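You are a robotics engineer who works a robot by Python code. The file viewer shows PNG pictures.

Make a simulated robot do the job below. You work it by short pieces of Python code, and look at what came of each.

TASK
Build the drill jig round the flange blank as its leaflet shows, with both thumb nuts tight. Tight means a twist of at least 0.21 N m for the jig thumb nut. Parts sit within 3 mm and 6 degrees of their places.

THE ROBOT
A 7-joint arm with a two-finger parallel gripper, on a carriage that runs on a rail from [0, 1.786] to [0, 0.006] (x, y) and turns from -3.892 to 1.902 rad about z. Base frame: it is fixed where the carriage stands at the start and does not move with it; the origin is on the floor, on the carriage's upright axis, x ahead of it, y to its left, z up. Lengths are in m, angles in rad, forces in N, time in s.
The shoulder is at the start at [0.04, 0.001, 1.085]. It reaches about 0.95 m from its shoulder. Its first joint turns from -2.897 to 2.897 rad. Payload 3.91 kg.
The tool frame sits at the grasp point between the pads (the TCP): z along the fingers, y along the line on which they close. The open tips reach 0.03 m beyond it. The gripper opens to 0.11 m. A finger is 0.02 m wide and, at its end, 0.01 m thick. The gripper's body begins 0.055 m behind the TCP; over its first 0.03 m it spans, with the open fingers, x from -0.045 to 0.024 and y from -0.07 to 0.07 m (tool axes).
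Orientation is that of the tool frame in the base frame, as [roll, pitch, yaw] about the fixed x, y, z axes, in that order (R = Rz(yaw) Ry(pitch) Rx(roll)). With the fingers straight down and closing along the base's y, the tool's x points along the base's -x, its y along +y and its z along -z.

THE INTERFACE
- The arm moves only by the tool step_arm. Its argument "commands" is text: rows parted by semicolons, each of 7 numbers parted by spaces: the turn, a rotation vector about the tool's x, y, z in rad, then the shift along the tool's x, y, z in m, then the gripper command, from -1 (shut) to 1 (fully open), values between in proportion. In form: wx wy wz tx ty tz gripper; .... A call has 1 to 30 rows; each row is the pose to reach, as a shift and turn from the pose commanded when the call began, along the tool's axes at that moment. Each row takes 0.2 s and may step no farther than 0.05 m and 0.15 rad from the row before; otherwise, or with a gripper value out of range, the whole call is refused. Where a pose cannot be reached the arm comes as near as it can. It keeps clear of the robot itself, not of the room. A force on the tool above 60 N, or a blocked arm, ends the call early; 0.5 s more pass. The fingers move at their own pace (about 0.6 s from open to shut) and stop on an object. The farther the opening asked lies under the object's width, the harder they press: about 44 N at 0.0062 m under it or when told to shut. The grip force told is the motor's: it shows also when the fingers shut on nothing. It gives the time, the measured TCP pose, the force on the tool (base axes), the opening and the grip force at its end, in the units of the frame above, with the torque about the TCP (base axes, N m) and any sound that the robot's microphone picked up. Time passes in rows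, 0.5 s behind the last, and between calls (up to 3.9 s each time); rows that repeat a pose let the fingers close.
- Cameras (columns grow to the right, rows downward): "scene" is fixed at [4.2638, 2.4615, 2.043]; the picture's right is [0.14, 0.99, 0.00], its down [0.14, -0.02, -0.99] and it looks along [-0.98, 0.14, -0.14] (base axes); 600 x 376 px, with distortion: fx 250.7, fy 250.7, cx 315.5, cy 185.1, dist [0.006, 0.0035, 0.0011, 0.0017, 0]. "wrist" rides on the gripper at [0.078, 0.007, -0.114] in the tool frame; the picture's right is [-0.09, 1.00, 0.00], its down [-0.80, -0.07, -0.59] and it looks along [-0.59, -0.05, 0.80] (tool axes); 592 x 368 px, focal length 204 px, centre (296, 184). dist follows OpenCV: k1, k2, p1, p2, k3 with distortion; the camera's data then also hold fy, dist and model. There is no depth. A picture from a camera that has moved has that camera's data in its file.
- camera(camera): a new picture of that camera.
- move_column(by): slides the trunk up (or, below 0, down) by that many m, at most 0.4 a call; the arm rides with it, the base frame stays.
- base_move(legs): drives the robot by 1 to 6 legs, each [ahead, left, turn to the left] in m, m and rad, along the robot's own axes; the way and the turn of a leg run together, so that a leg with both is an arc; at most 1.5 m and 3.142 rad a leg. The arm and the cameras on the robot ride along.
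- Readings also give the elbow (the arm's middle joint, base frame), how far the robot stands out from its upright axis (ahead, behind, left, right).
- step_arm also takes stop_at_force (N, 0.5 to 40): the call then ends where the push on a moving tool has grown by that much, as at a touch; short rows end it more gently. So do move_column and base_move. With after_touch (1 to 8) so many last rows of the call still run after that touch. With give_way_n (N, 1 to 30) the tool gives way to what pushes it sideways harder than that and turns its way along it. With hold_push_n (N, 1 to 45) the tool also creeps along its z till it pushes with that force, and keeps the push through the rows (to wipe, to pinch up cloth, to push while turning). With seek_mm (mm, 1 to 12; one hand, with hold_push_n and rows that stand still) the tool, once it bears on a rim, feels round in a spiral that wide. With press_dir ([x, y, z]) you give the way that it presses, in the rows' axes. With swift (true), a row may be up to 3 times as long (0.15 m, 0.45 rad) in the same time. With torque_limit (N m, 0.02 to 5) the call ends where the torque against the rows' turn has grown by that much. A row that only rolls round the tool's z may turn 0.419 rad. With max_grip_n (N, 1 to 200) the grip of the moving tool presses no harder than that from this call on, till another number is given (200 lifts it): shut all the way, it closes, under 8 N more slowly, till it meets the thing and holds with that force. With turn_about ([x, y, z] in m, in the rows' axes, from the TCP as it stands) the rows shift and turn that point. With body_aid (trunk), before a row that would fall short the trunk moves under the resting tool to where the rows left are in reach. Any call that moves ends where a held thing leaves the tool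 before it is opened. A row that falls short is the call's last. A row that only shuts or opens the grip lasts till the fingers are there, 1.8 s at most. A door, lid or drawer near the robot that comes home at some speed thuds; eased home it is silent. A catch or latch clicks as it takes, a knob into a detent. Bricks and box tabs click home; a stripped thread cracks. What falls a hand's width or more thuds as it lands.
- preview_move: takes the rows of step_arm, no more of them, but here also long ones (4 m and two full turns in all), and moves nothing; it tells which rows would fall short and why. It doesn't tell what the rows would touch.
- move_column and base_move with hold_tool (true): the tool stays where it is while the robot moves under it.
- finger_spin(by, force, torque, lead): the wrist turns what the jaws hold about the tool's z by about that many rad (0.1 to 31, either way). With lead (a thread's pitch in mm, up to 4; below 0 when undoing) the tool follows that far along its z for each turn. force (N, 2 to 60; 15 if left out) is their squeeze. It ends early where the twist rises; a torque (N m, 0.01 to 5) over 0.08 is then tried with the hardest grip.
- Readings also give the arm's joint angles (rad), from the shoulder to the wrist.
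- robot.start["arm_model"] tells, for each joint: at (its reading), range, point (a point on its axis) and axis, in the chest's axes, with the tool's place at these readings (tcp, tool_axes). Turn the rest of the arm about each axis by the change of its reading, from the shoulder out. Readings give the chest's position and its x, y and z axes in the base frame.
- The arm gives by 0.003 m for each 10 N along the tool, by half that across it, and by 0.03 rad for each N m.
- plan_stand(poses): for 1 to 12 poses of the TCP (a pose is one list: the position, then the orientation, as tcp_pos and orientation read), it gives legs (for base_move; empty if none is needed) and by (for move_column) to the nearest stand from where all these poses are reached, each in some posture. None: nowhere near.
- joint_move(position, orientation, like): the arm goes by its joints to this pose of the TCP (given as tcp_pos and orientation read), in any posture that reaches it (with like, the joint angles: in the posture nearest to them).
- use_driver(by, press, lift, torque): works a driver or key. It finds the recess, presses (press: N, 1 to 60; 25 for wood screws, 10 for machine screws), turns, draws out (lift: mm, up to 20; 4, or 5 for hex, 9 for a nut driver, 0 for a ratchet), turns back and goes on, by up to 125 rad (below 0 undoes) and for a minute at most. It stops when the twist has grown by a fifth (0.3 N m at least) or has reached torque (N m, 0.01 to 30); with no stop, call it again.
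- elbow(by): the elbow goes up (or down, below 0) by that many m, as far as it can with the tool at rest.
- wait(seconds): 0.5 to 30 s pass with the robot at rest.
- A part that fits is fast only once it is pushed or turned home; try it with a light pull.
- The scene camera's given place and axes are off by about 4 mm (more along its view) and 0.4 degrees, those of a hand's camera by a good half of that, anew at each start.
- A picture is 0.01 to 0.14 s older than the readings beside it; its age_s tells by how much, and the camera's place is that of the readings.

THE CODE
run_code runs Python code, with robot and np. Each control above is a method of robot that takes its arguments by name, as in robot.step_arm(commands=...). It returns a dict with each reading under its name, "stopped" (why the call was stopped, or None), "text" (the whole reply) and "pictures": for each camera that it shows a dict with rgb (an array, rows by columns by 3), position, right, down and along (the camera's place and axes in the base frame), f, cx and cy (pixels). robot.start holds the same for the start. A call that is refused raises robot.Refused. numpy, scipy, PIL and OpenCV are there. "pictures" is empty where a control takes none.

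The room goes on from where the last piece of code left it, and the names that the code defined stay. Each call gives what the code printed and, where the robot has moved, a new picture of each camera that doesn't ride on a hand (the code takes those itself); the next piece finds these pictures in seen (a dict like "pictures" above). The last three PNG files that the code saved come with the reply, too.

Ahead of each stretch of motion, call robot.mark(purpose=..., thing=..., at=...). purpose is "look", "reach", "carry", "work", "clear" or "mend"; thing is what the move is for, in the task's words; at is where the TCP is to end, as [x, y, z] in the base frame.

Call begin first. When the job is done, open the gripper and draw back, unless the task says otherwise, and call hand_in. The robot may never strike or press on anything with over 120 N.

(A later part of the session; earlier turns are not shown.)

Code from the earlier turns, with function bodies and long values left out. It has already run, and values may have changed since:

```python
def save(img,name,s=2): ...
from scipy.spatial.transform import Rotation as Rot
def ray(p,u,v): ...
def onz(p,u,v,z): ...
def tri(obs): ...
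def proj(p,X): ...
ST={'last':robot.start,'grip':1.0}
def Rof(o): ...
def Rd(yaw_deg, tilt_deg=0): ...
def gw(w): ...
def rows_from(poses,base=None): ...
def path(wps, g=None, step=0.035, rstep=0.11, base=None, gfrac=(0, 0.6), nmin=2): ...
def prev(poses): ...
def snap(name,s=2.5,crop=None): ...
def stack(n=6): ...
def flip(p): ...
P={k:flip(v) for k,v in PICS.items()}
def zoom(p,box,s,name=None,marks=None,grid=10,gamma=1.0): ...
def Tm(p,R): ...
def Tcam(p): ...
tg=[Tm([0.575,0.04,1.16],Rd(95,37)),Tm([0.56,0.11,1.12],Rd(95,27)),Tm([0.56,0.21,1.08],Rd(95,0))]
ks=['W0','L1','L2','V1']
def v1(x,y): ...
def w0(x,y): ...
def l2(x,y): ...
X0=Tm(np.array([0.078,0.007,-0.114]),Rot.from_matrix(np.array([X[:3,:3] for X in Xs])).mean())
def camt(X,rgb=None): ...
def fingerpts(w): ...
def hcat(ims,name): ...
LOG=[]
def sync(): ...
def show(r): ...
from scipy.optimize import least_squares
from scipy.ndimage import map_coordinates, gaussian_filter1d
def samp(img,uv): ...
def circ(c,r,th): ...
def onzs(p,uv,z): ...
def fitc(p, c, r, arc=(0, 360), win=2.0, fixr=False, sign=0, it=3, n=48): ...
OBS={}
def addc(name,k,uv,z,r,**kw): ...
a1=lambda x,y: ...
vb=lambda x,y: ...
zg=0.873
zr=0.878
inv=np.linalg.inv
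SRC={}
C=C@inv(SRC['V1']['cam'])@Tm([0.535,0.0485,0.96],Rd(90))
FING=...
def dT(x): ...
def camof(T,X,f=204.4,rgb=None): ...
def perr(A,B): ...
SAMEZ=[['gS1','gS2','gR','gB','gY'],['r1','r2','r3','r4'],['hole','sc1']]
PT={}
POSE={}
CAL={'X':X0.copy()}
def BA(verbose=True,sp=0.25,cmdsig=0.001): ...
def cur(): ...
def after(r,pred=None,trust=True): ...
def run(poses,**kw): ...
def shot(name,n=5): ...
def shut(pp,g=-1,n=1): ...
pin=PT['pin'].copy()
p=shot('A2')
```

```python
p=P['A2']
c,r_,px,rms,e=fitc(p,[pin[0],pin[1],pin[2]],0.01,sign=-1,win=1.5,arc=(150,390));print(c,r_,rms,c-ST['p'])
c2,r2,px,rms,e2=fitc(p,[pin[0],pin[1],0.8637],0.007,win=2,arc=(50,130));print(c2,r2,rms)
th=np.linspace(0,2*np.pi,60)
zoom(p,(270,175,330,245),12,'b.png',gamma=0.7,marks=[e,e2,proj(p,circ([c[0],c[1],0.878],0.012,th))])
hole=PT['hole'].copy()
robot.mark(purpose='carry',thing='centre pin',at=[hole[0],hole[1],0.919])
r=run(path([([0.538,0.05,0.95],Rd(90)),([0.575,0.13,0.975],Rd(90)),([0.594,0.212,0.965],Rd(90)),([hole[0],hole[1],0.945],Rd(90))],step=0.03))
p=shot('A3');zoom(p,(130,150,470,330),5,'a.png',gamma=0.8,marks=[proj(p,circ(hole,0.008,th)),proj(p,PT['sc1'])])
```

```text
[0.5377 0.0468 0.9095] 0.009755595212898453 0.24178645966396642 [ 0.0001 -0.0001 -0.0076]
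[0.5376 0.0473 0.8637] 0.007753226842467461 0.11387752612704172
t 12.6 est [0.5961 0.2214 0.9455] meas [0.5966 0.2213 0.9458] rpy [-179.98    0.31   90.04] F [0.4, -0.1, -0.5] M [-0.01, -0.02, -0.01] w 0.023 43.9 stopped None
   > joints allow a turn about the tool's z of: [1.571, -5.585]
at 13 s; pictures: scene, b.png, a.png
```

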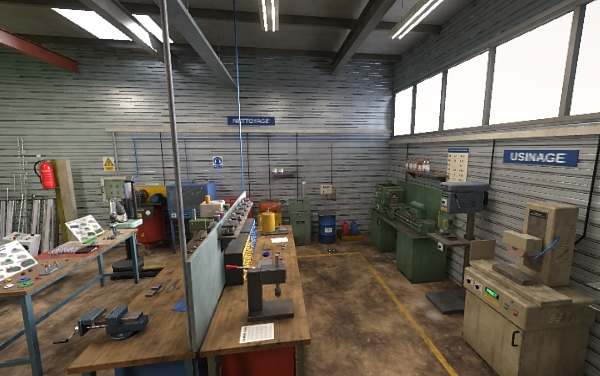

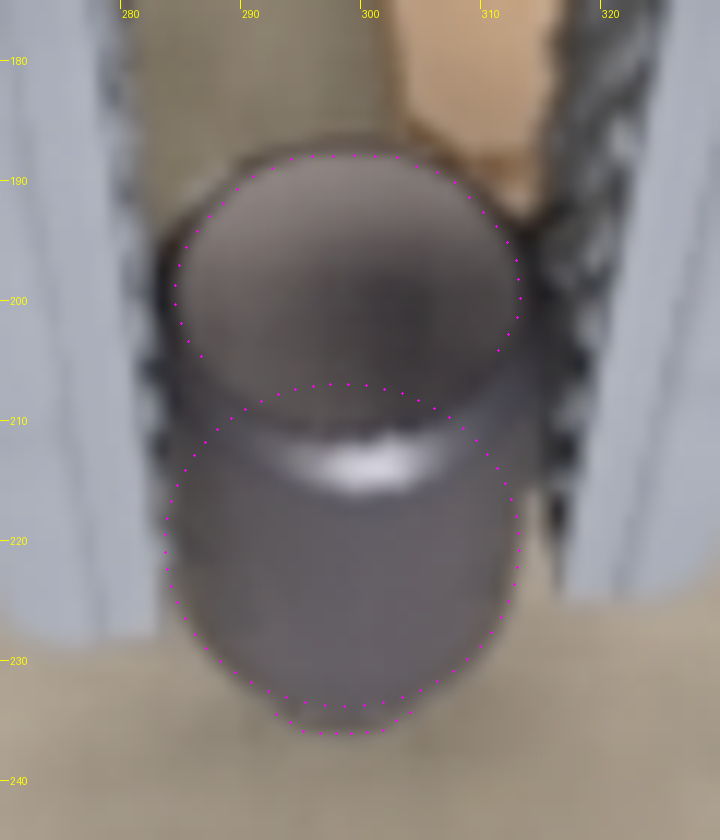

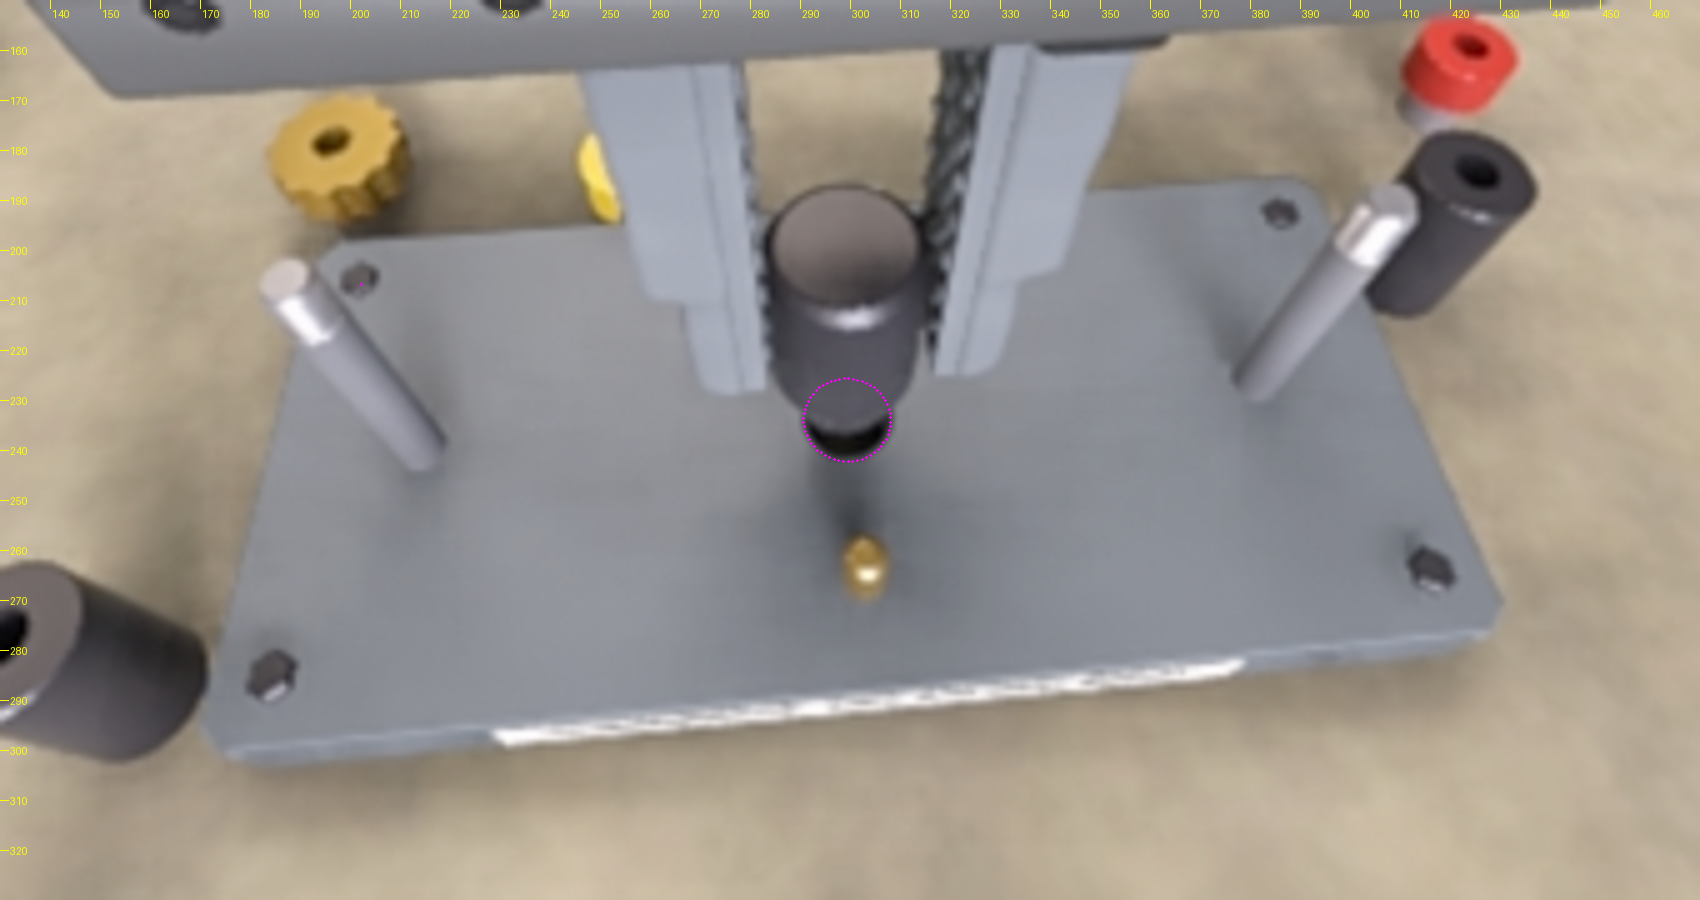

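```python
a3=lambda x,y:(130+x/5,150+y/5)
zb=0.8796
addc('hole','A3',proj(P['A3'],hole),zb,.0079,arc=(20,160),fixr=True,win=1.5)
for n,ua,uv in (('sc1',a3(360,279),None),('sc2',a3(1281,213),v1(1293,274)[1:]),('sc3',a3(272,675),v1(329,663)[1:]),('sc4',a3(1431,569),v1(1336,662)[1:])):
    addc(n,'A3',ua,zb+.001,.0036)
    if uv: addc(n,'V1',uv,zb+.001,.0036)
SAMEZ[2]=['sc1','sc2','sc3','sc4']
addc('nut1','A3',a3(331,141),.878,.0033);addc('nut1','W0',w0(463,382)[1:],.878,.0033)
addc('red','A3',a3(1470,47),.8885,.0035);addc('red','V1',v1(1518,104)[1:],.8885,.0035)
addc('sp2','A3',a3(1477,173),.9017,.004);addc('sp2','V1',v1(1450,278)[1:],.9017,.004)
SAMEZ.append(['sp1','sp2'])
e1=addc('st1','A3',a3(286,280),.9375,.0032,sign=0,arc=(190,400),win=1.2);e2=addc('st2','A3',a3(1391,204),.9375,.0032,sign=0,arc=(150,380),win=1.2)
addc('st1','V1',v1(368,378)[1:],.9375,.0032,sign=0,arc=(190,400),win=1.2);addc('st2','V1',v1(1263,380)[1:],.9375,.0032,sign=0,arc=(150,380),win=1.2)
SAMEZ.append(['st1','st2'])
FING+= [(0.023,1,1,(283.4,227.9)),(0.023,1,-1,(316.6,225.0))]
BA()
hcat([zoom(P['A3'],(175,195,225,250),12,marks=[e1]),zoom(P['A3'],(370,180,420,235),12,marks=[e2]),zoom(P['A3'],(285,225,320,280),12)],'a.png')
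```

```text
hole A3 [0.5951 0.2211 0.8796] 15.8 px [299.42 233.29] from [299.5 233.8] 0.1
sc1 A3 [0.6895 0.1843 0.8806] 7.5 px [201.92 205.91] from [202.  205.8] 0.37
sc2 A3 [0.5006 0.1848 0.8806] 7.5 px [386.17 192.84] from [386.2 192.6] 0.27
sc2 V1 [0.5011 0.1853 0.8806] 6.7 px [334.75 254.26] from [334.7 254.1] 0.12
sc3 A3 [0.6898 0.2564 0.8806] 7.0 px [184.26 284.77] from [184.4 285. ] 0.54
sc3 V1 [0.689  0.257  0.8806] 6.8 px [197.22 309.68] from [197.  309.7] 0.35
sc4 A3 [0.5005 0.2566 0.8806] 6.9 px [416.34 263.65] from [416.2 263.8] 0.56
sc4 V1 [0.5011 0.2573 0.8806] 6.9 px [341.02 309.72] from [340.9 309.6] 0.18
nut1 A3 [0.7036 0.1458 0.878 ] 7.9 px [196.41 178.33] from [196.2 178.2] 0.13
nut1 W0 [0.7034 0.1527 0.878 ] 6.9 px [ 77.04 193.74] from [ 77.2 193.7] 0.1
red A3 [0.4463 0.1488 0.8885] 7.4 px [424.21 159.29] from [424.  159.4] 0.1
red V1 [0.4468 0.1495 0.8885] 6.8 px [366.98 230.  ] from [366.9 229.9] 0.07
sp2 A3 [0.4725 0.1919 0.9017] 8.0 px [425.42 184.31] from [425.4 184.6] 0.08
sp2 V1 [0.4735 0.1927 0.9017] 7.4 px [357.12 254.77] from [357.1 254.7] 0.08
st1 A3 [0.6724 0.2195 0.9375] 6.1 px [186.84 205.74] from [187.2 206. ] 0.08
st2 A3 [0.5172 0.2199 0.9375] 6.4 px [408.81 190.05] from [408.2 190.8] 0.45
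st1 V1 [0.6715 0.2206 0.9375] 5.9 px [202.28 269.01] from [202.6 269. ] 0.18
st2 V1 [0.5189 0.2212 0.9375] 5.9 px [330.67 269.42] from [330.4 269.3] 0.12
X [ 0.0744  0.0085 -0.1115] rot [-0.0002  0.0019 -0.0007] pad [0.0012 0.0097] rms 0.06800973045633771
bad {}
W0 [ 0.4724 -0.3376  1.1595] rd[-0.  -0.2  0.4  1.1  0.5 -0.8] cam[ 0.1  0.2 -0.3 -0.5 -1.2 -0.4] cmd[-0.  -0.2  0.4  1.1  0.5 -0.8]
L2 [0.5598 0.1098 1.1208] rd[ 1.4  0.7 -0.9 -0.5 -0.7  0.7] cam[-0.2 -0.8 -0.3  0.5 -0.1  0.4] cmd[ 0.1 -0.2  0.5  2.1  4.2  0. ]
V1 [0.5582 0.209  1.0815] rd[-0.8 -0.3 -0.6 -1.   1.3  0.1] cam[-0.6  0.4 -1.   0.4  0.5 -0.9] cmd[0.2 0.2 0.1 5.  1.9 1.4]
A1 [0.5344 0.0483 0.9601] rd[-0.8  1.2  0.4  0.6 -0.9 -0.3] cam[-0.5 -1.9 -0.5 -0.6  0.1  0.3] cmd[ 1.6  0.6  0.3  1.2 -0.1  2.7]
A3 [0.5961 0.2214 0.9451] rd[ 0.1 -0.2  1.  -0.  -1.  -0.6] cam[ 0.8 -0.   0.5 -0.9  0.9  0.4] cmd[-1.   0.2 -0.1  5.  -0.4 -0.8]
blue [ 0.3199 -0.0112  0.8895]
fl [0.8389 0.1195 0.8889]
flh [0.8106 0.1222 0.8744]
gB [0.7075 0.0173 0.8762]
gR [0.7604 0.0016 0.8762]
gS1 [0.8074 0.0025 0.8762]
gS2 [0.6556 0.0002 0.8762]
gY [ 0.708  -0.0158  0.8762]
hole [0.5952 0.2214 0.8802]
nut1 [0.7012 0.1491 0.8814]
nut2 [ 0.5651 -0.0042  0.8782]
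pin [0.5375 0.0468 0.9098]
r1 [ 0.5054 -0.0025  0.8814]
r2 [ 0.4607 -0.0023  0.8814]
r3 [ 0.4211 -0.0023  0.8814]
r4 [ 0.3815 -0.0022  0.8814]
red [0.4469 0.149  0.8879]
sc1 [0.6891 0.1846 0.8805]
sc2 [0.5013 0.185  0.8805]
sc3 [0.6893 0.2564 0.8805]
sc4 [0.5012 0.2566 0.8805]
sp1 [0.7182 0.2533 0.9022]
sp2 [0.474  0.1926 0.9022]
st1 [0.6709 0.2207 0.939 ]
st2 [0.5192 0.2213 0.939 ]
yel [0.635  0.1632 0.8881]
at 13 s; pictures: a.png
```

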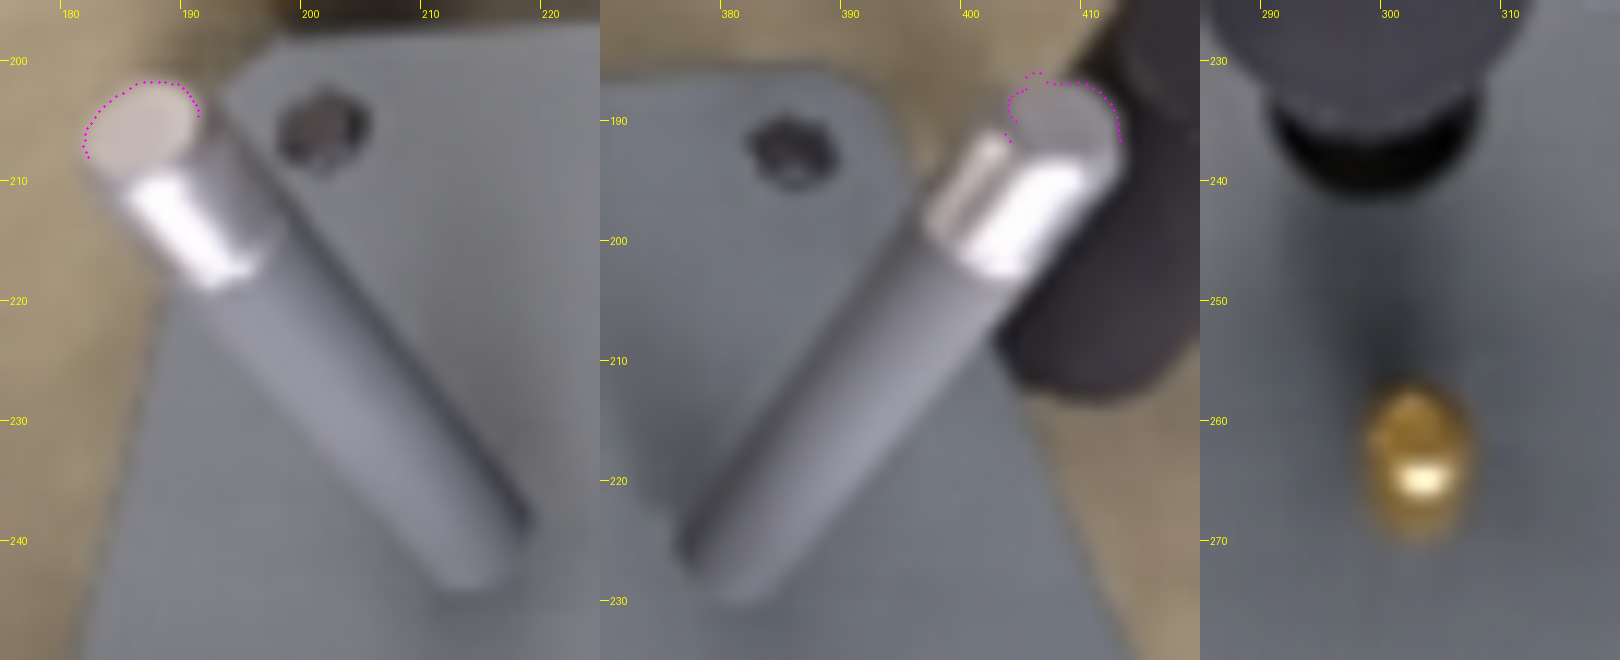

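```python
def adopt(k):
    ST['p']=POSE[k][:3,3].copy();ST['var']=0.0003**2
adopt('A3');p=P['A3'];t=ST['p']
c,r_,px,rms,e=fitc(p,t+[0,0,-0.0076],0.0098,sign=-1,win=1.5,arc=(150,390));print(c-t,r_,rms)
c2,r2,px,rms,e2=fitc(p,t+[0,0,-0.0534],0.0075,win=1.2,arc=(50,130),fixr=True,sign=-1);print(c2-t,r2,rms)
def line(p0,p1,R,n,g=None):
    g=ST['grip'] if g is None else g
    return [(np.array(p0)+(np.array(p1)-np.array(p0))*(i+1)/n,R,g) for i in range(n)]
tgt=np.array([0.5952,0.2211,0.937])-np.r_[((c+c2)/2-t)[:2],0];print(tgt)
r=run([(tgt,Rd(90),-1)]+line(tgt,[tgt[0],tgt[1],0.915],Rd(90),5),stop_at_force=10)
```

```text
[ 0.0001  0.     -0.0076] 0.009755448097517532 0.23928606224201918
[ 0.0001  0.0006 -0.0534] 0.0075 0.1497728989811389
[0.5951 0.2208 0.937 ]
t 14.7 est [0.5946 0.221  0.9189] meas [0.5946 0.221  0.9189] rpy [-179.97   -0.12   90.08] F [0.4, 0.0, 0.7] M [-0.01, 0.01, -0.01] w 0.023 44.3 stopped stopped in row 6: the force on the tool changed by as much as was asked; the commanded pose now lies on the row's line, as far along as the tool got
   > joints allow a turn about the tool's z of: [1.745, -5.585]
   > stopped in row 6: the force on the tool changed by as much as was asked; the commanded pose now lies on the row's line, as far along as the tool got
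at 15 s; pictures: scene
```

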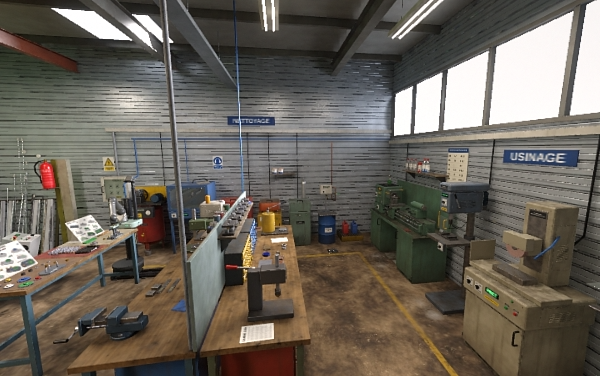

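```python
p=shot('A4')
zoom(p,(150,150,450,320),5,'a.png',gamma=0.8)
fl=PT['fl'].copy()
V=P['V1']
c,r_,px,rms,e=fitc(V,fl,0.019,arc=(150,420),win=2.5);print('hub',c,r_,rms)
c2,r2,px,rms,e2=fitc(V,[fl[0],fl[1],0.8744],0.039,arc=[(-180,-110),(-10,170)],win=2.5,sign=-1);print('rim',c2,r2,rms)
zoom(V,(100,190,170,250),14,'b.png',marks=[e,e2])
for tilt in (15,20,23,26):
    R=Rd(174.5,tilt)
    for h in (0.88,0.92):
        tcp=np.array([fl[0]+0.004,fl[1],h])-R.apply([0,0,0.03])
        rr=robot.preview_move(commands=rows_from([(np.array([0.6,0.22,1.0]),Rd(100),1),(np.array([0.7,0.15,1.0]),Rd(150,15),1),(tcp,R,1)]));print(tilt,h,tcp,rr['text'])
```

```text
hub [0.8415 0.1209 0.8889] 0.0212419467552322 0.7190296625041923
rim [0.8393 0.1195 0.8744] 0.038338588042302627 0.1104223400238421
15 0.88 [0.8351 0.1203 0.909 ] would fall short: row 3 (row 3: the arm is stretched; short by 0.013 m and 0.035 rad; no clear posture reaches the last pose from here; it does with the tool turned by [0.314, -0.401, 0.105] rad about the base axes; with body_aid the robot looks for a place from which the rows are in reach)
15 0.92 [0.8351 0.1203 0.949 ] would fall short: row 3 (row 3: the arm is stretched; short by 0.015 m and 0.052 rad; no clear posture reaches the last pose from here; it does with the tool turned by [0.314, -0.401, 0.105] rad about the base axes; with body_aid the robot looks for a place from which the rows are in reach)
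20 0.88 [0.8326 0.1205 0.9082] every row is in reach
20 0.92 [0.8326 0.1205 0.9482] every row is in reach
23 0.88 [0.8312 0.1206 0.9076] every row is in reach
23 0.92 [0.8312 0.1206 0.9476] every row is in reach
26 0.88 [0.8298 0.1208 0.907 ] every row is in reach
26 0.92 [0.8298 0.1208 0.947 ] every row is in reach
at 15 s; pictures: scene, a.png, b.png
```

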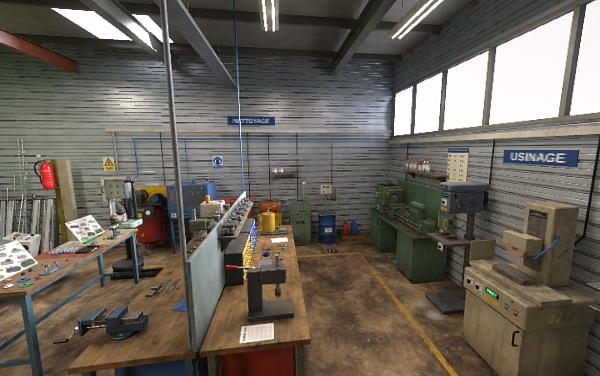

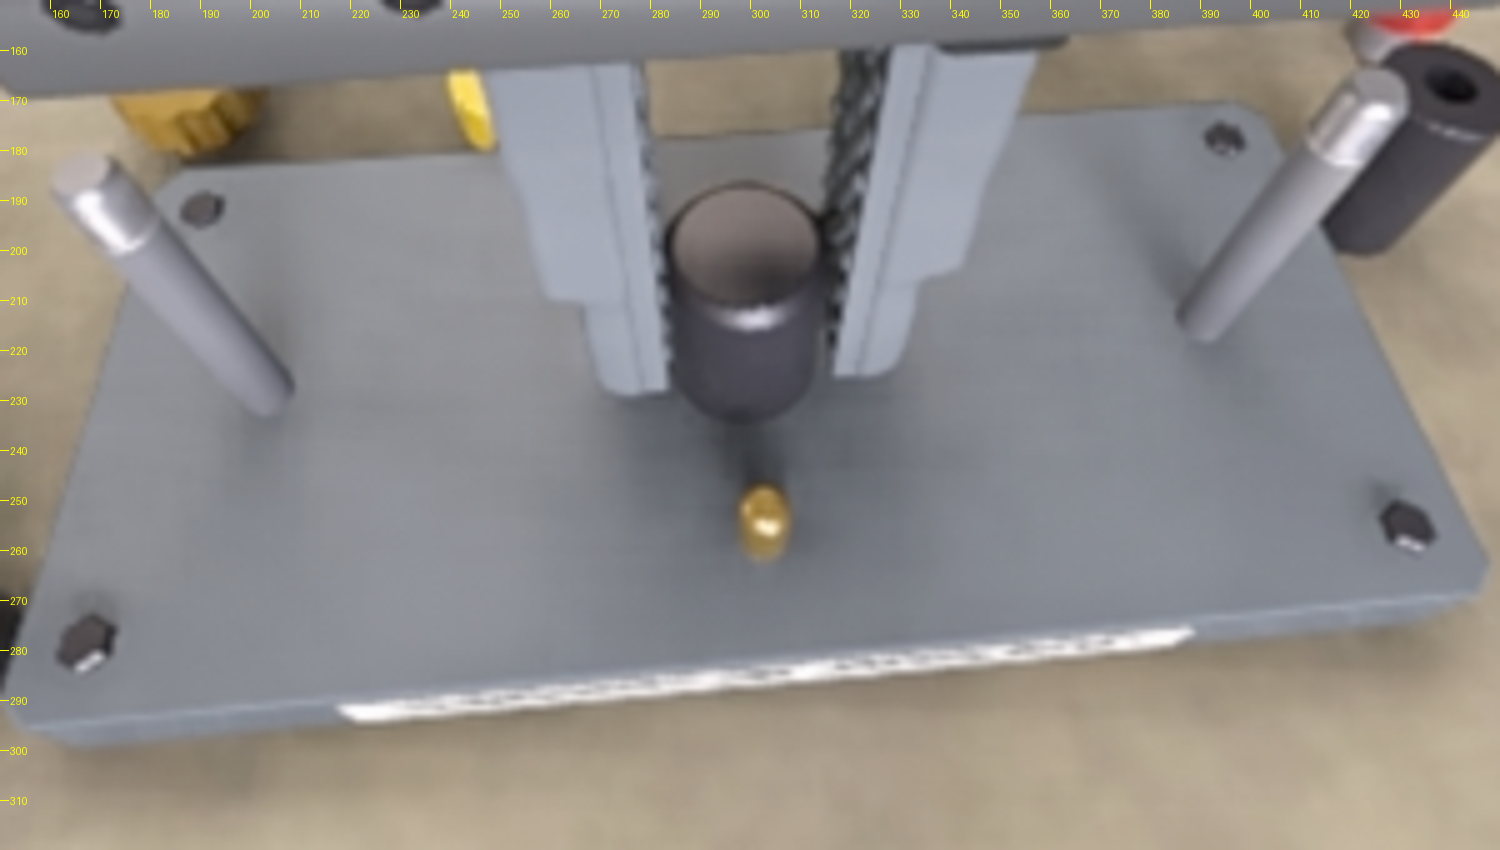

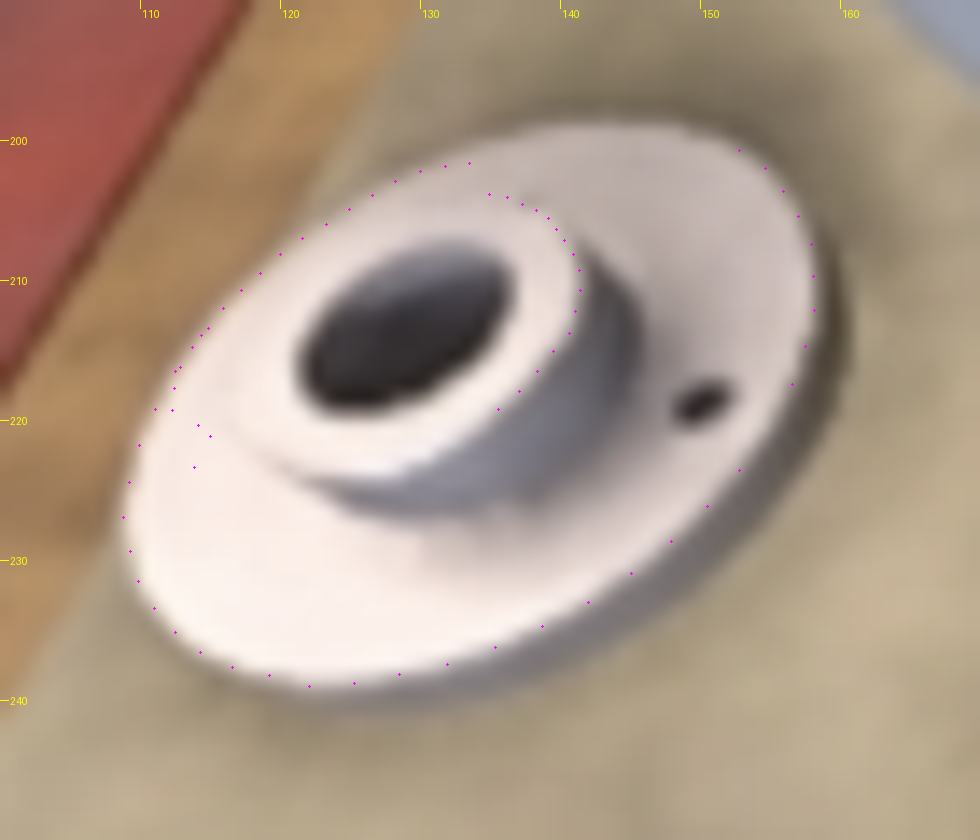

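```python
def auto(k,items):
    for n,r_,kw in items:
        uv=proj(P[k],PT[n])
        if 3<uv[0]<589 and 150<uv[1]<365: addc(n,k,uv,PT[n][2],r_,**kw)
SC=[(n,.0036,{}) for n in('sc1','sc2','sc3','sc4')]
auto('A4',SC+[('sp2',.004,{}),('st1',.003,dict(sign=0,arc=(190,400),win=1.2))])
robot.mark(purpose='clear',thing='centre pin',at=[0.597,0.22,0.975])
p0=cur()[0]
Rf=Rd(174.5,24)
pre=np.array([fl[0]+0.002,fl[1],0.912])-Rf.apply([0,0,0.03])
r=run([(p0,Rd(90),gw(0.04))])
robot.mark(purpose='reach',thing='flange blank',at=list(pre-[0,0,0.032]))
pp=path([(p0+[0.001,0,0.035],Rd(90)),([0.63,0.205,0.995],Rd(105,4)),([0.76,0.145,0.985],Rd(155,18)),(pre,Rf)],g=gw(0.062),step=0.035,rstep=0.12,gfrac=(0.1,0.5))
r=run(pp)
p=shot('B1');zoom(p,(0,140,592,368),3,'a.png',grid=20)
zoom(p,(230,170,370,290),9,'b.png',marks=[proj(p,circ(fl,0.0117,th)),proj(p,PT['flh'])])
```

```text
sc1 A4 [0.6877 0.1859 0.8805] 7.6 px [190.47 191.95] from [189.2 190.9] 0.29
sc2 A4 [0.5014 0.186  0.8805] 7.4 px [394.91 177.86] from [394.6 177. ] 0.46
sc3 A4 [0.6881 0.257  0.8805] 6.7 px [166.93 278.11] from [165.2 277.4] 0.59
sc4 A4 [0.5011 0.2572 0.8805] 6.7 px [431.63 254.68] from [431.1 254. ] 0.62
sp2 A4 [0.4746 0.1941 0.9022] 8.0 px [440.12 167.1 ] from [439.9 165.7] 0.12
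st1 A4 [0.6714 0.2214 0.939 ] 7.0 px [162.64 183.37] from [163.8 182.4] 0.54
t 15.3 est [0.5946 0.221  0.9189] meas [0.5946 0.221  0.9189] rpy [-179.97   -0.12   90.08] F [-0.3, 0.9, -0.4] M [0.0, 0.03, -0.02] w 0.0396 0.0 stopped None
   > joints allow a turn about the tool's z of: [1.745, -5.585]
t 18.8 est [0.8291 0.1201 0.94  ] meas [0.8293 0.1198 0.9402] rpy [-179.72   23.9   174.59] F [-1.6, 0.2, -0.5] M [0.04, 0.01, -0.02] w 0.0617 0.1 stopped None
   > joints allow a turn about the tool's z of: [2.793, -3.665]
at 19 s; pictures: scene, a.png, b.png
```

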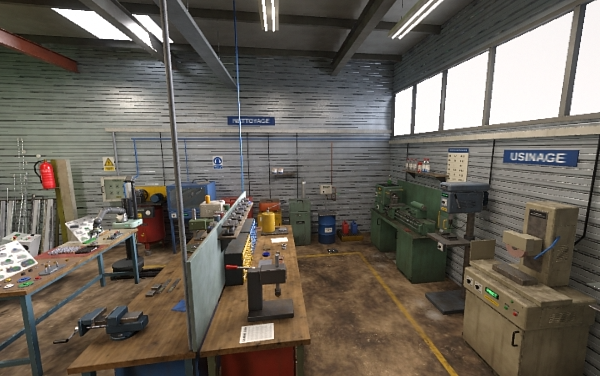

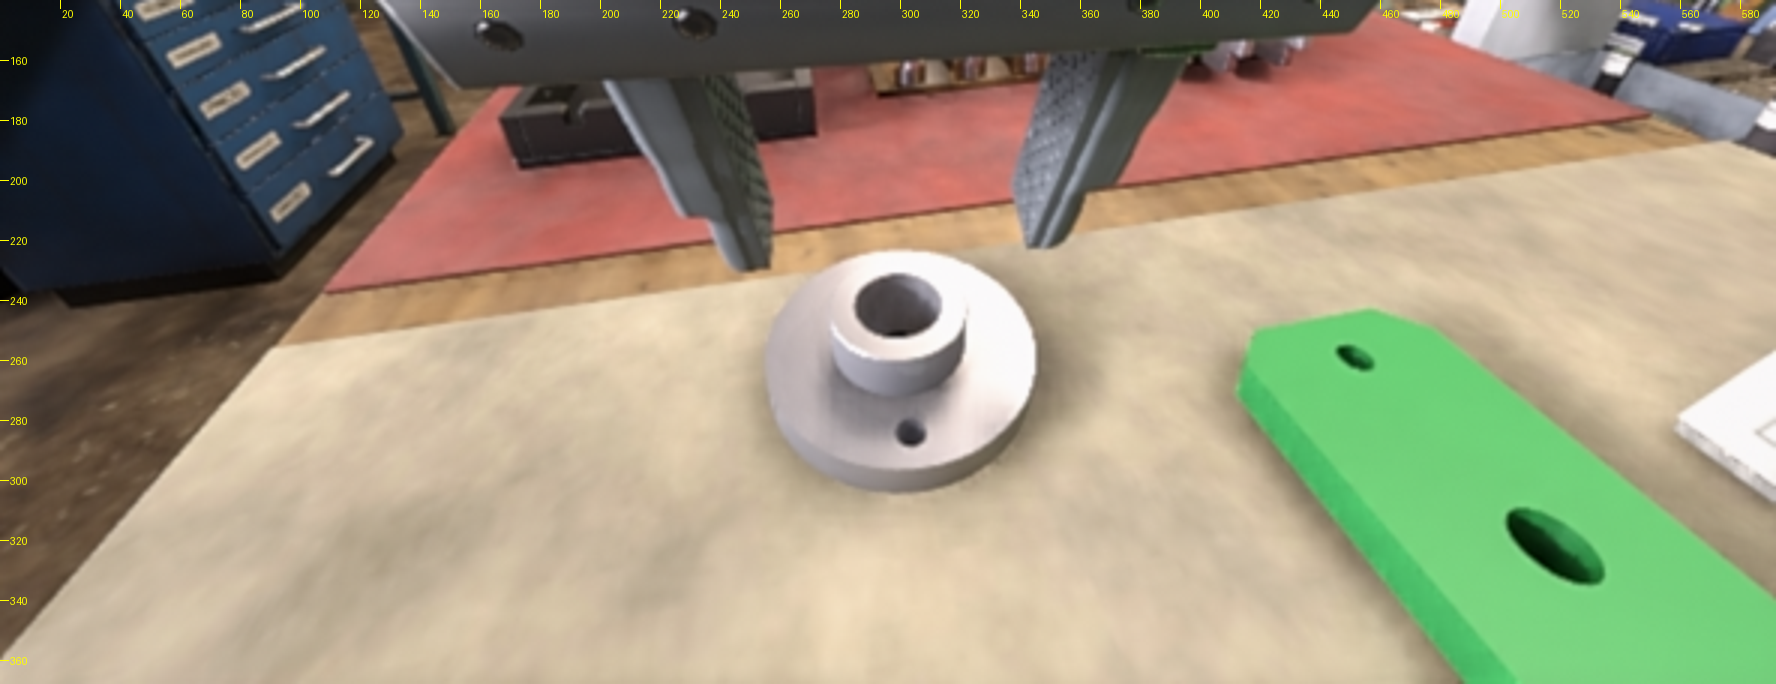

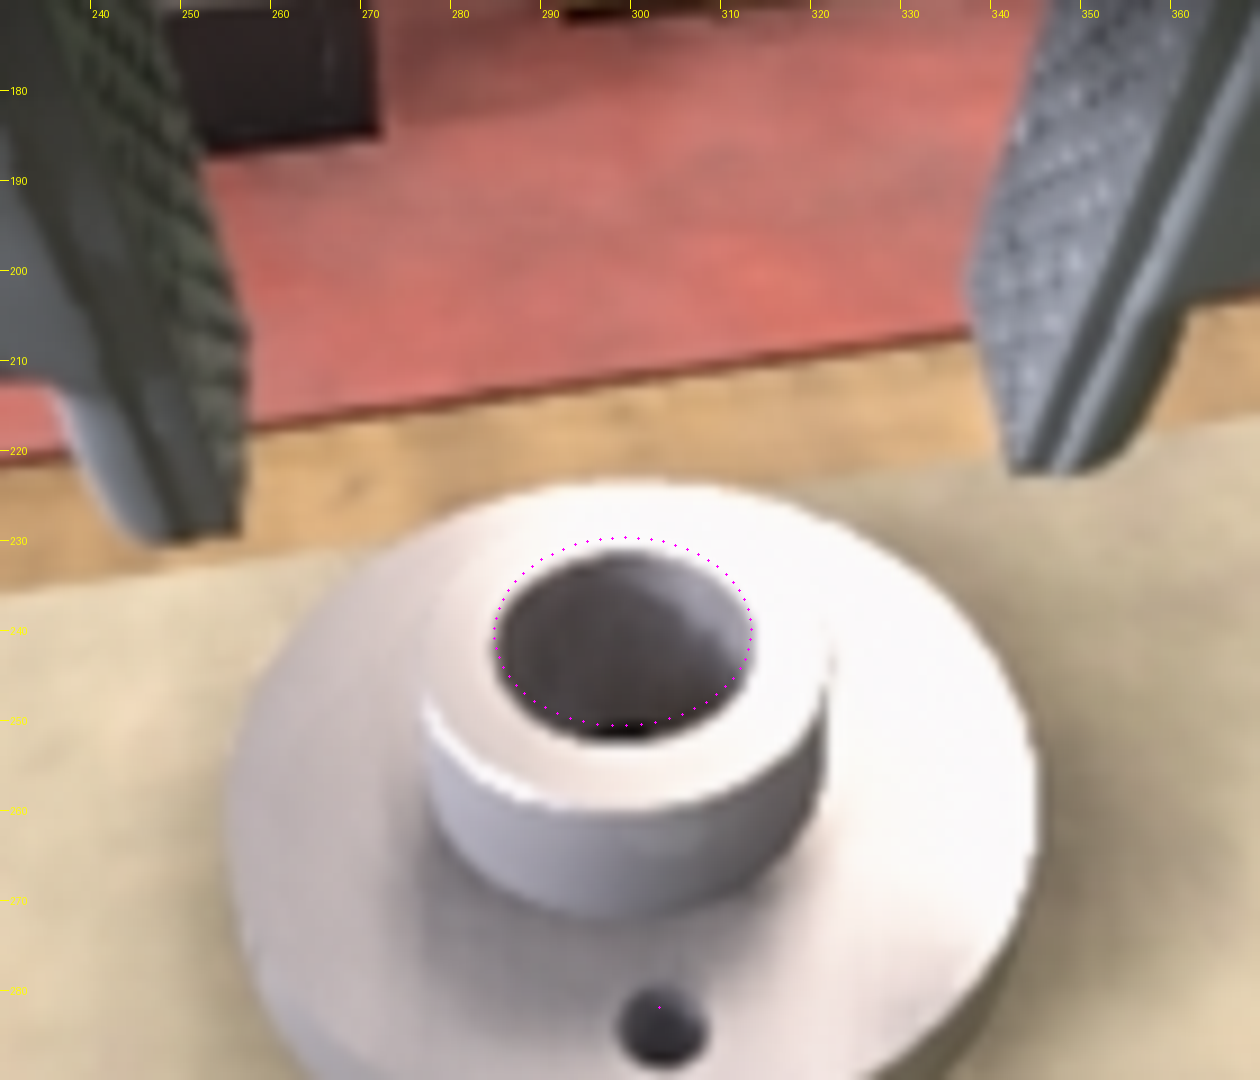

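```python
addc('fl','B1',(299.3,241.7),.8889,.012);addc('flh','B1',(303.6,284.2),.8744,.0032)
addc('gS1','B1',a1(1355,357),.8762,.004);addc('gR','B1',a1(1555,546),.8762,.007)
OBS.pop(('st1','A4'),None)
BA()
fl=PT['fl'].copy();p=P['B1']
c2,r2,px,rms,e2=fitc(p,[fl[0],fl[1],PT['flh'][2]],0.038,arc=(-70,70),win=2.5,sign=-1);print('rim far',c2,r2,rms)
for z in (0.872,0.873,0.874,0.875):
    c2,r2,px,rms,e2=fitc(p,[fl[0],fl[1],z],0.038,arc=[(-80,30),(150,260)],win=2,sign=-1);print('rim',c2,r2,rms)
for z in (0.862,0.863,0.864,0.865):
    c3,r3,px,rms,e3=fitc(p,[fl[0],fl[1],z],0.038,arc=(130,215),win=2,sign=1,fixr=True);print('rim bottom',c3,r3,rms)
d=PT['flh']-fl;print('index',np.hypot(*d[:2]),np.degrees(np.arctan2(d[1],d[0])))
zoom(p,(245,215,355,312),9,'b.png',marks=[e2,e3])
# index pin: overlay a guess
ims=[]
for k in('V1','A3','A4'):
    q=P[k];c=np.array([PT['hole'][0],0.2495,0.8802]);u=proj(q,c)
    ims.append(zoom(q,(u[0]-12,u[1]-14,u[0]+12,u[1]+12),22,marks=[proj(q,circ(c,.003,th)),proj(q,circ(c+[0,0,.009],.003,th)),proj(q,circ(c+[0,0,.013],.0015,th))],grid=5))
hcat(ims,'a.png')
```

```text
fl B1 [0.8369 0.1198 0.8889] 23.4 px [299.34 241.35] from [299.3 241.7] 0.15
flh B1 [0.8088 0.1223 0.8744] 7.2 px [303.7  284.26] from [303.6 284.2] 0.16
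gS1 B1 [0.8058 0.0033 0.8762] 8.0 px [451.86 259.17] from [451.7 259. ] 0.12
gR B1 [0.7591 0.0025 0.8762] 14.0 px [517.94 321.57] from [518.3 322. ] 0.13
X [ 0.0741  0.0086 -0.111 ] rot [ 0.0004  0.0012 -0.002 ] pad [0.001  0.0097] rms 0.06711299450367957
bad {}
W0 [ 0.4724 -0.3375  1.1595] rd[ 0.  -0.3  0.4  1.   0.5 -0.9] cam[ 0.1  0.2 -0.3 -0.6 -1.2 -0.4] cmd[ 0.  -0.3  0.4  1.   0.5 -0.9]
L2 [0.5598 0.11   1.1206] rd[ 1.4  0.5 -0.7 -0.8 -0.8  0.6] cam[-0.2 -0.9 -0.2  0.2 -0.2  0.2] cmd[ 0.  -0.3  0.7  1.8  4.1 -0.2]
V1 [0.5581 0.209  1.0815] rd[-0.7 -0.3 -0.6 -0.8  1.  -0.1] cam[-0.5  0.4 -0.9  0.5  0.1 -1.1] cmd[0.4 0.2 0.2 5.1 1.5 1.2]
A1 [0.5342 0.0483 0.9601] rd[-0.6  1.2  0.4  0.6 -1.  -0.2] cam[-0.3 -1.8 -0.4 -0.6  0.   0.5] cmd[ 1.8  0.6  0.4  1.2 -0.1  2.9]
A3 [0.5958 0.2214 0.9447] rd[ 0.4 -0.2  1.4 -0.2 -1.1 -0.6] cam[ 1.1 -0.1  0.9 -1.1  0.8  0.5] cmd[-0.7  0.2  0.3  4.8 -0.5 -0.8]
A4 [0.595  0.2208 0.9195] rd[-0.4  0.5 -0.7  1.2  0.1 -1.1] cam[-0.4 -0.1 -0.6 -0.7  0.1  1.3]
B1 [0.8294 0.1201 0.9401] rd[-0.8  0.6  0.4 -0.9  0.3  0.4] cam[ 0.6 -1.2 -0.2  0.3 -0.  -0.6] cmd[-0.7  0.6 -0.7  4.  -2.   0.3]
blue [ 0.3193 -0.0118  0.8888]
fl [0.8386 0.1195 0.8876]
flh [0.8103 0.122  0.8731]
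gB [0.7073 0.017  0.8752]
gR [0.7602 0.0014 0.8752]
gS1 [0.8071 0.0023 0.8752]
gS2 [ 0.6554 -0.0002  0.8752]
gY [ 0.7078 -0.0161  0.8752]
hole [0.5949 0.2211 0.8789]
nut1 [0.701  0.1489 0.8801]
nut2 [ 0.5648 -0.0045  0.8774]
pin [0.5372 0.0463 0.9089]
r1 [ 0.5051 -0.0029  0.8807]
r2 [ 0.4604 -0.0028  0.8807]
r3 [ 0.4207 -0.0028  0.8807]
r4 [ 0.381  -0.0028  0.8807]
red [0.4462 0.1483 0.8866]
sc1 [0.6888 0.1845 0.8792]
sc2 [0.5007 0.1845 0.8792]
sc3 [0.6891 0.2562 0.8792]
sc4 [0.5005 0.2562 0.8792]
sp1 [0.718  0.2532 0.9008]
sp2 [0.4733 0.1921 0.9008]
st1 [0.6707 0.2205 0.9379]
st2 [0.5187 0.2208 0.9379]
yel [0.6347 0.1629 0.8869]
rim far [0.8418 0.1182 0.8731] 0.035755799017031104 0.4735192287812262
rim [0.8403 0.1191 0.872 ] 0.03849700271306576 0.15737556682535603
rim [0.8394 0.1193 0.873 ] 0.03823438125368024 0.1822299463098168
rim [0.8385 0.1194 0.874 ] 0.03795429468630492 0.17476245838707025
rim [0.8376 0.1196 0.875 ] 0.03767072991491314 0.17863720449938317
rim bottom [0.8398 0.1199 0.862 ] 0.038 0.37718236318945036
rim bottom [0.8392 0.12   0.863 ] 0.038 0.37357531076595546
rim bottom [0.8387 0.12   0.864 ] 0.038 0.2699415867891932
rim bottom [0.8382 0.1201 0.865 ] 0.038 0.30336078336119704
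index 0.028469225348452303 174.87084689372907
at 19 s; pictures: b.png, a.png
```

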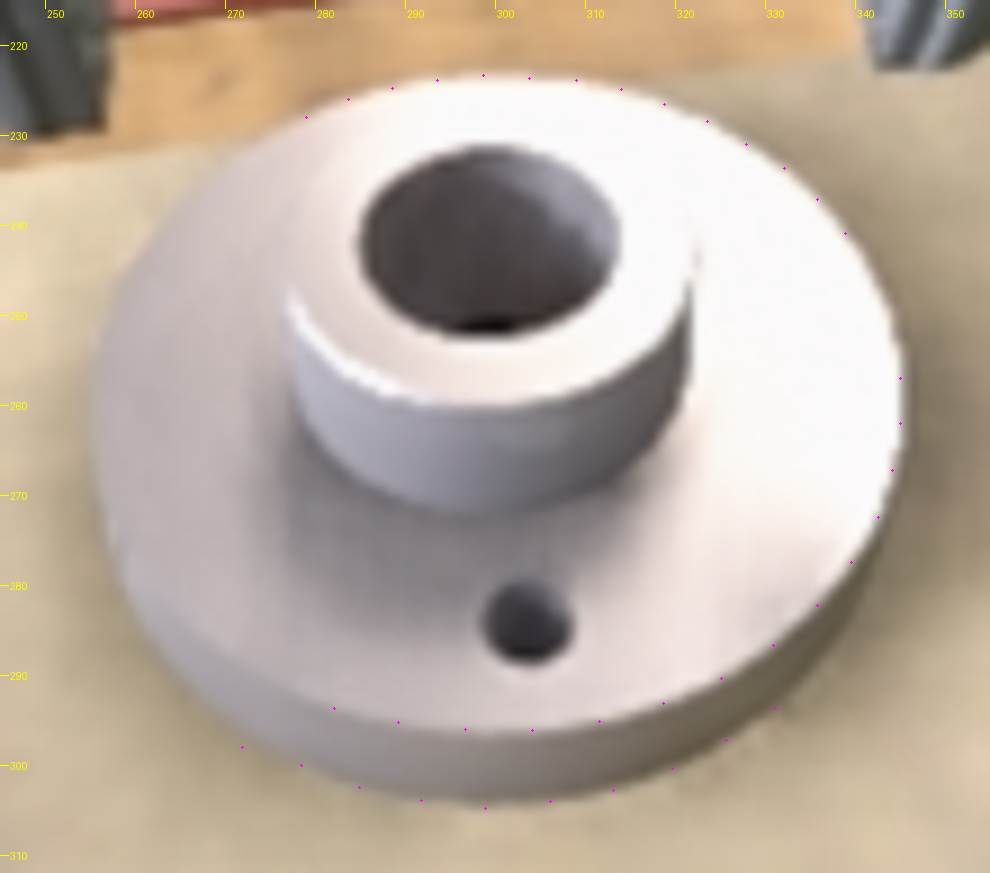

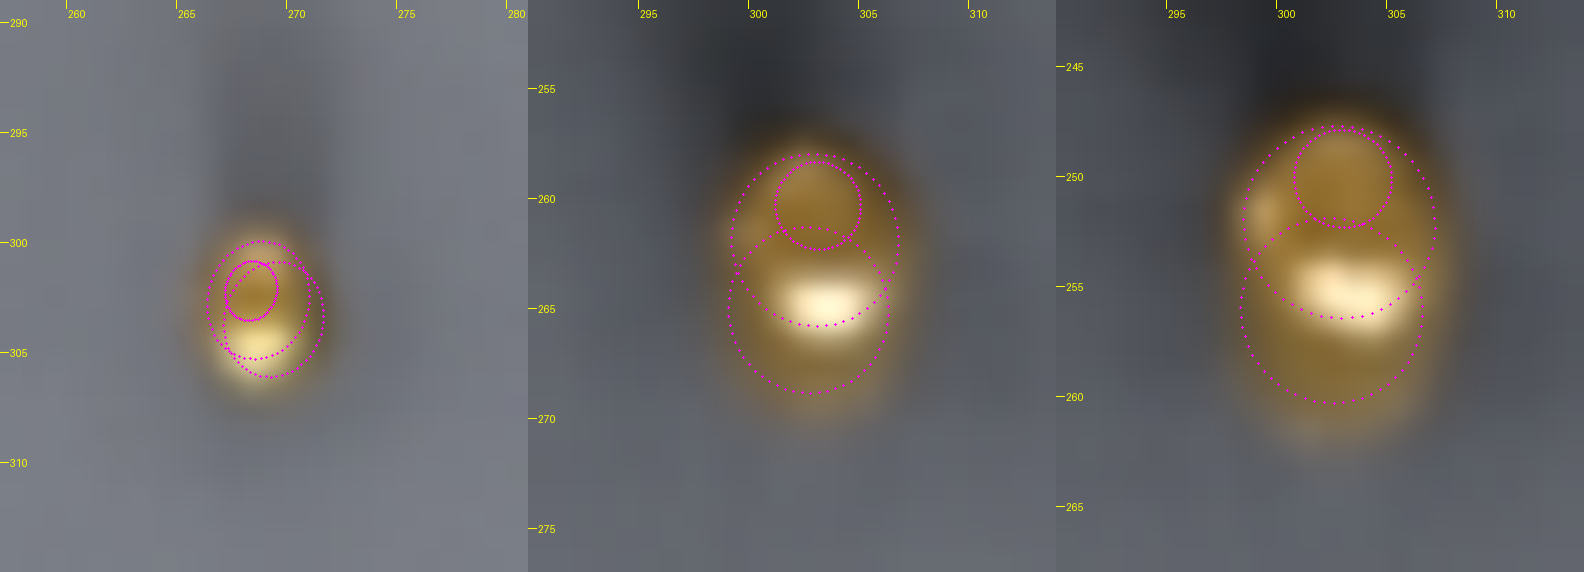

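```python
adopt('B1')
Rf=Rd(174.9,24);u=np.array([np.cos(np.radians(174.9)),np.sin(np.radians(174.9)),0])
g=np.array([fl[0],fl[1],0.8793])-0.003*u-Rf.apply([0,0,0.03]);print(g)
r=run(shut(path([(g,Rf)],step=0.015)))
p=shot('B2');zoom(p,(230,170,370,290),9,'b.png',marks=[proj(p,circ(fl,0.0117,th)),proj(p,PT['flh'])])
```

```text
[0.8295 0.1203 0.9067]
t 20.7 est [0.8297 0.1205 0.9067] meas [0.8304 0.1211 0.9068] rpy [179.83  24.   174.76] F [-0.4, -0.3, -0.7] M [-0.12, -0.04, 0.01] w 0.0374 44.5 stopped None
   > joints allow a turn about the tool's z of: [2.793, -3.665]
at 21 s; pictures: scene, b.png
```

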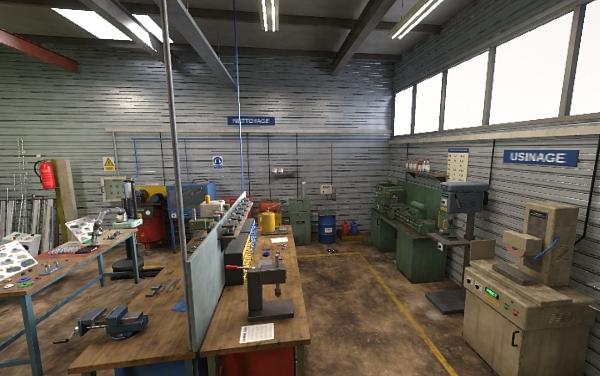

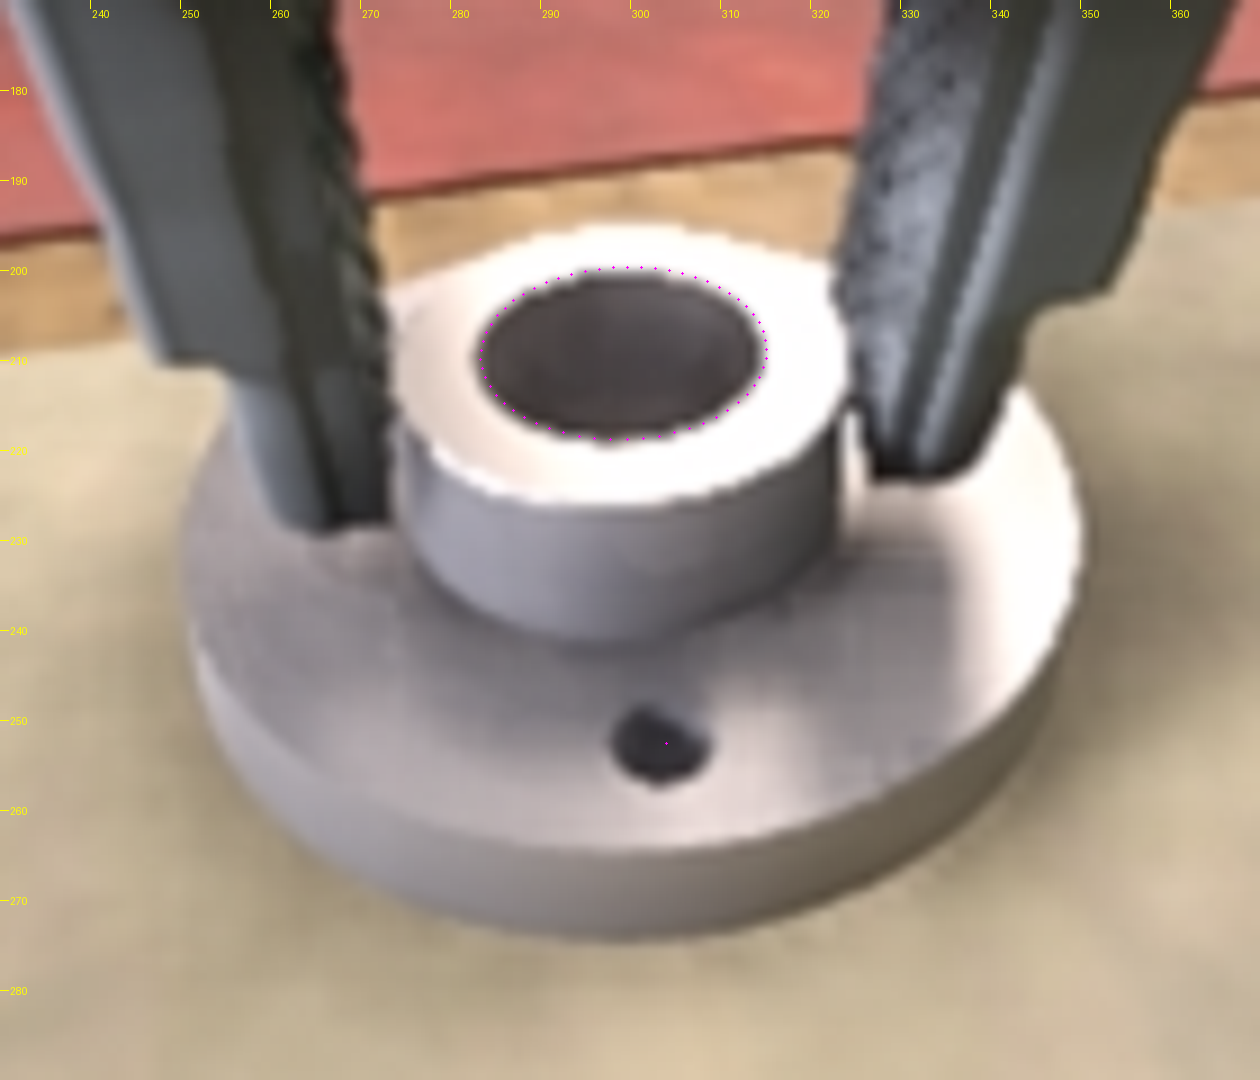

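```python
p=P['B2']
c,r_,px,rms,e=fitc(p,fl,0.0117,sign=1);ch,rh,px,rms2,e=fitc(p,PT['flh'],0.0036,sign=1);print(c,r_,rms,ch,rh,rms2)
d=ch-c;ang=np.degrees(np.arctan2(d[1],d[0]));print(np.hypot(*d[:2]),ang)
Rm=ST['Rm'];offF=Rm.inv().apply(np.array([c[0],c[1],0.8636])-ST['p']);offH=Rm.inv().apply(ch-ST['p']);print(offF,offH)
hole=PT['hole'].copy()
Rp=Rot.from_euler('z',90-ang,degrees=True)*Rd(174.9,24)
def tcpF(x,y,z,R): return np.array([x,y,z])-R.apply(offF)
robot.mark(purpose='carry',thing='flange blank',at=list(tcpF(hole[0],hole[1],0.879,Rp)))
R1=Rd(172,24);R2=Rd(130,24);R3=Rd(96,24)
pp=path([(tcpF(0.835,0.12,0.90,R1),R1),(tcpF(0.72,0.15,0.955,R2),R2),(tcpF(0.61,0.205,0.95,R3),R3),(tcpF(hole[0],hole[1],0.92,Rp),Rp)],step=0.03,rstep=0.11)
r=run(pp)
p=shot('B3');zoom(p,(130,150,470,330),5,'a.png',gamma=0.9,marks=[proj(p,PT[n]) for n in('sc1','sc2','sc3','sc4','st1','st2')])
```

```text
[0.8383 0.12   0.8876] 0.011647398382333907 0.18936476918243214 [0.8101 0.1225 0.8731] 0.0035375963014168885 0.5985000242085013
0.028230433920546867 174.83813988528397
[0.0097 0.0001 0.0429] [0.0317 0.0001 0.0228]
t 24.4 est [0.5949 0.2297 0.9622] meas [0.5949 0.2297 0.9617] rpy [179.88  24.    90.05] F [0.7, 0.2, -3.4] M [0.03, -0.04, 0.0] w 0.0374 43.6 stopped None
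   > joints allow a turn about the tool's z of: [1.571, -5.585]
at 24 s; pictures: scene, a.png
```

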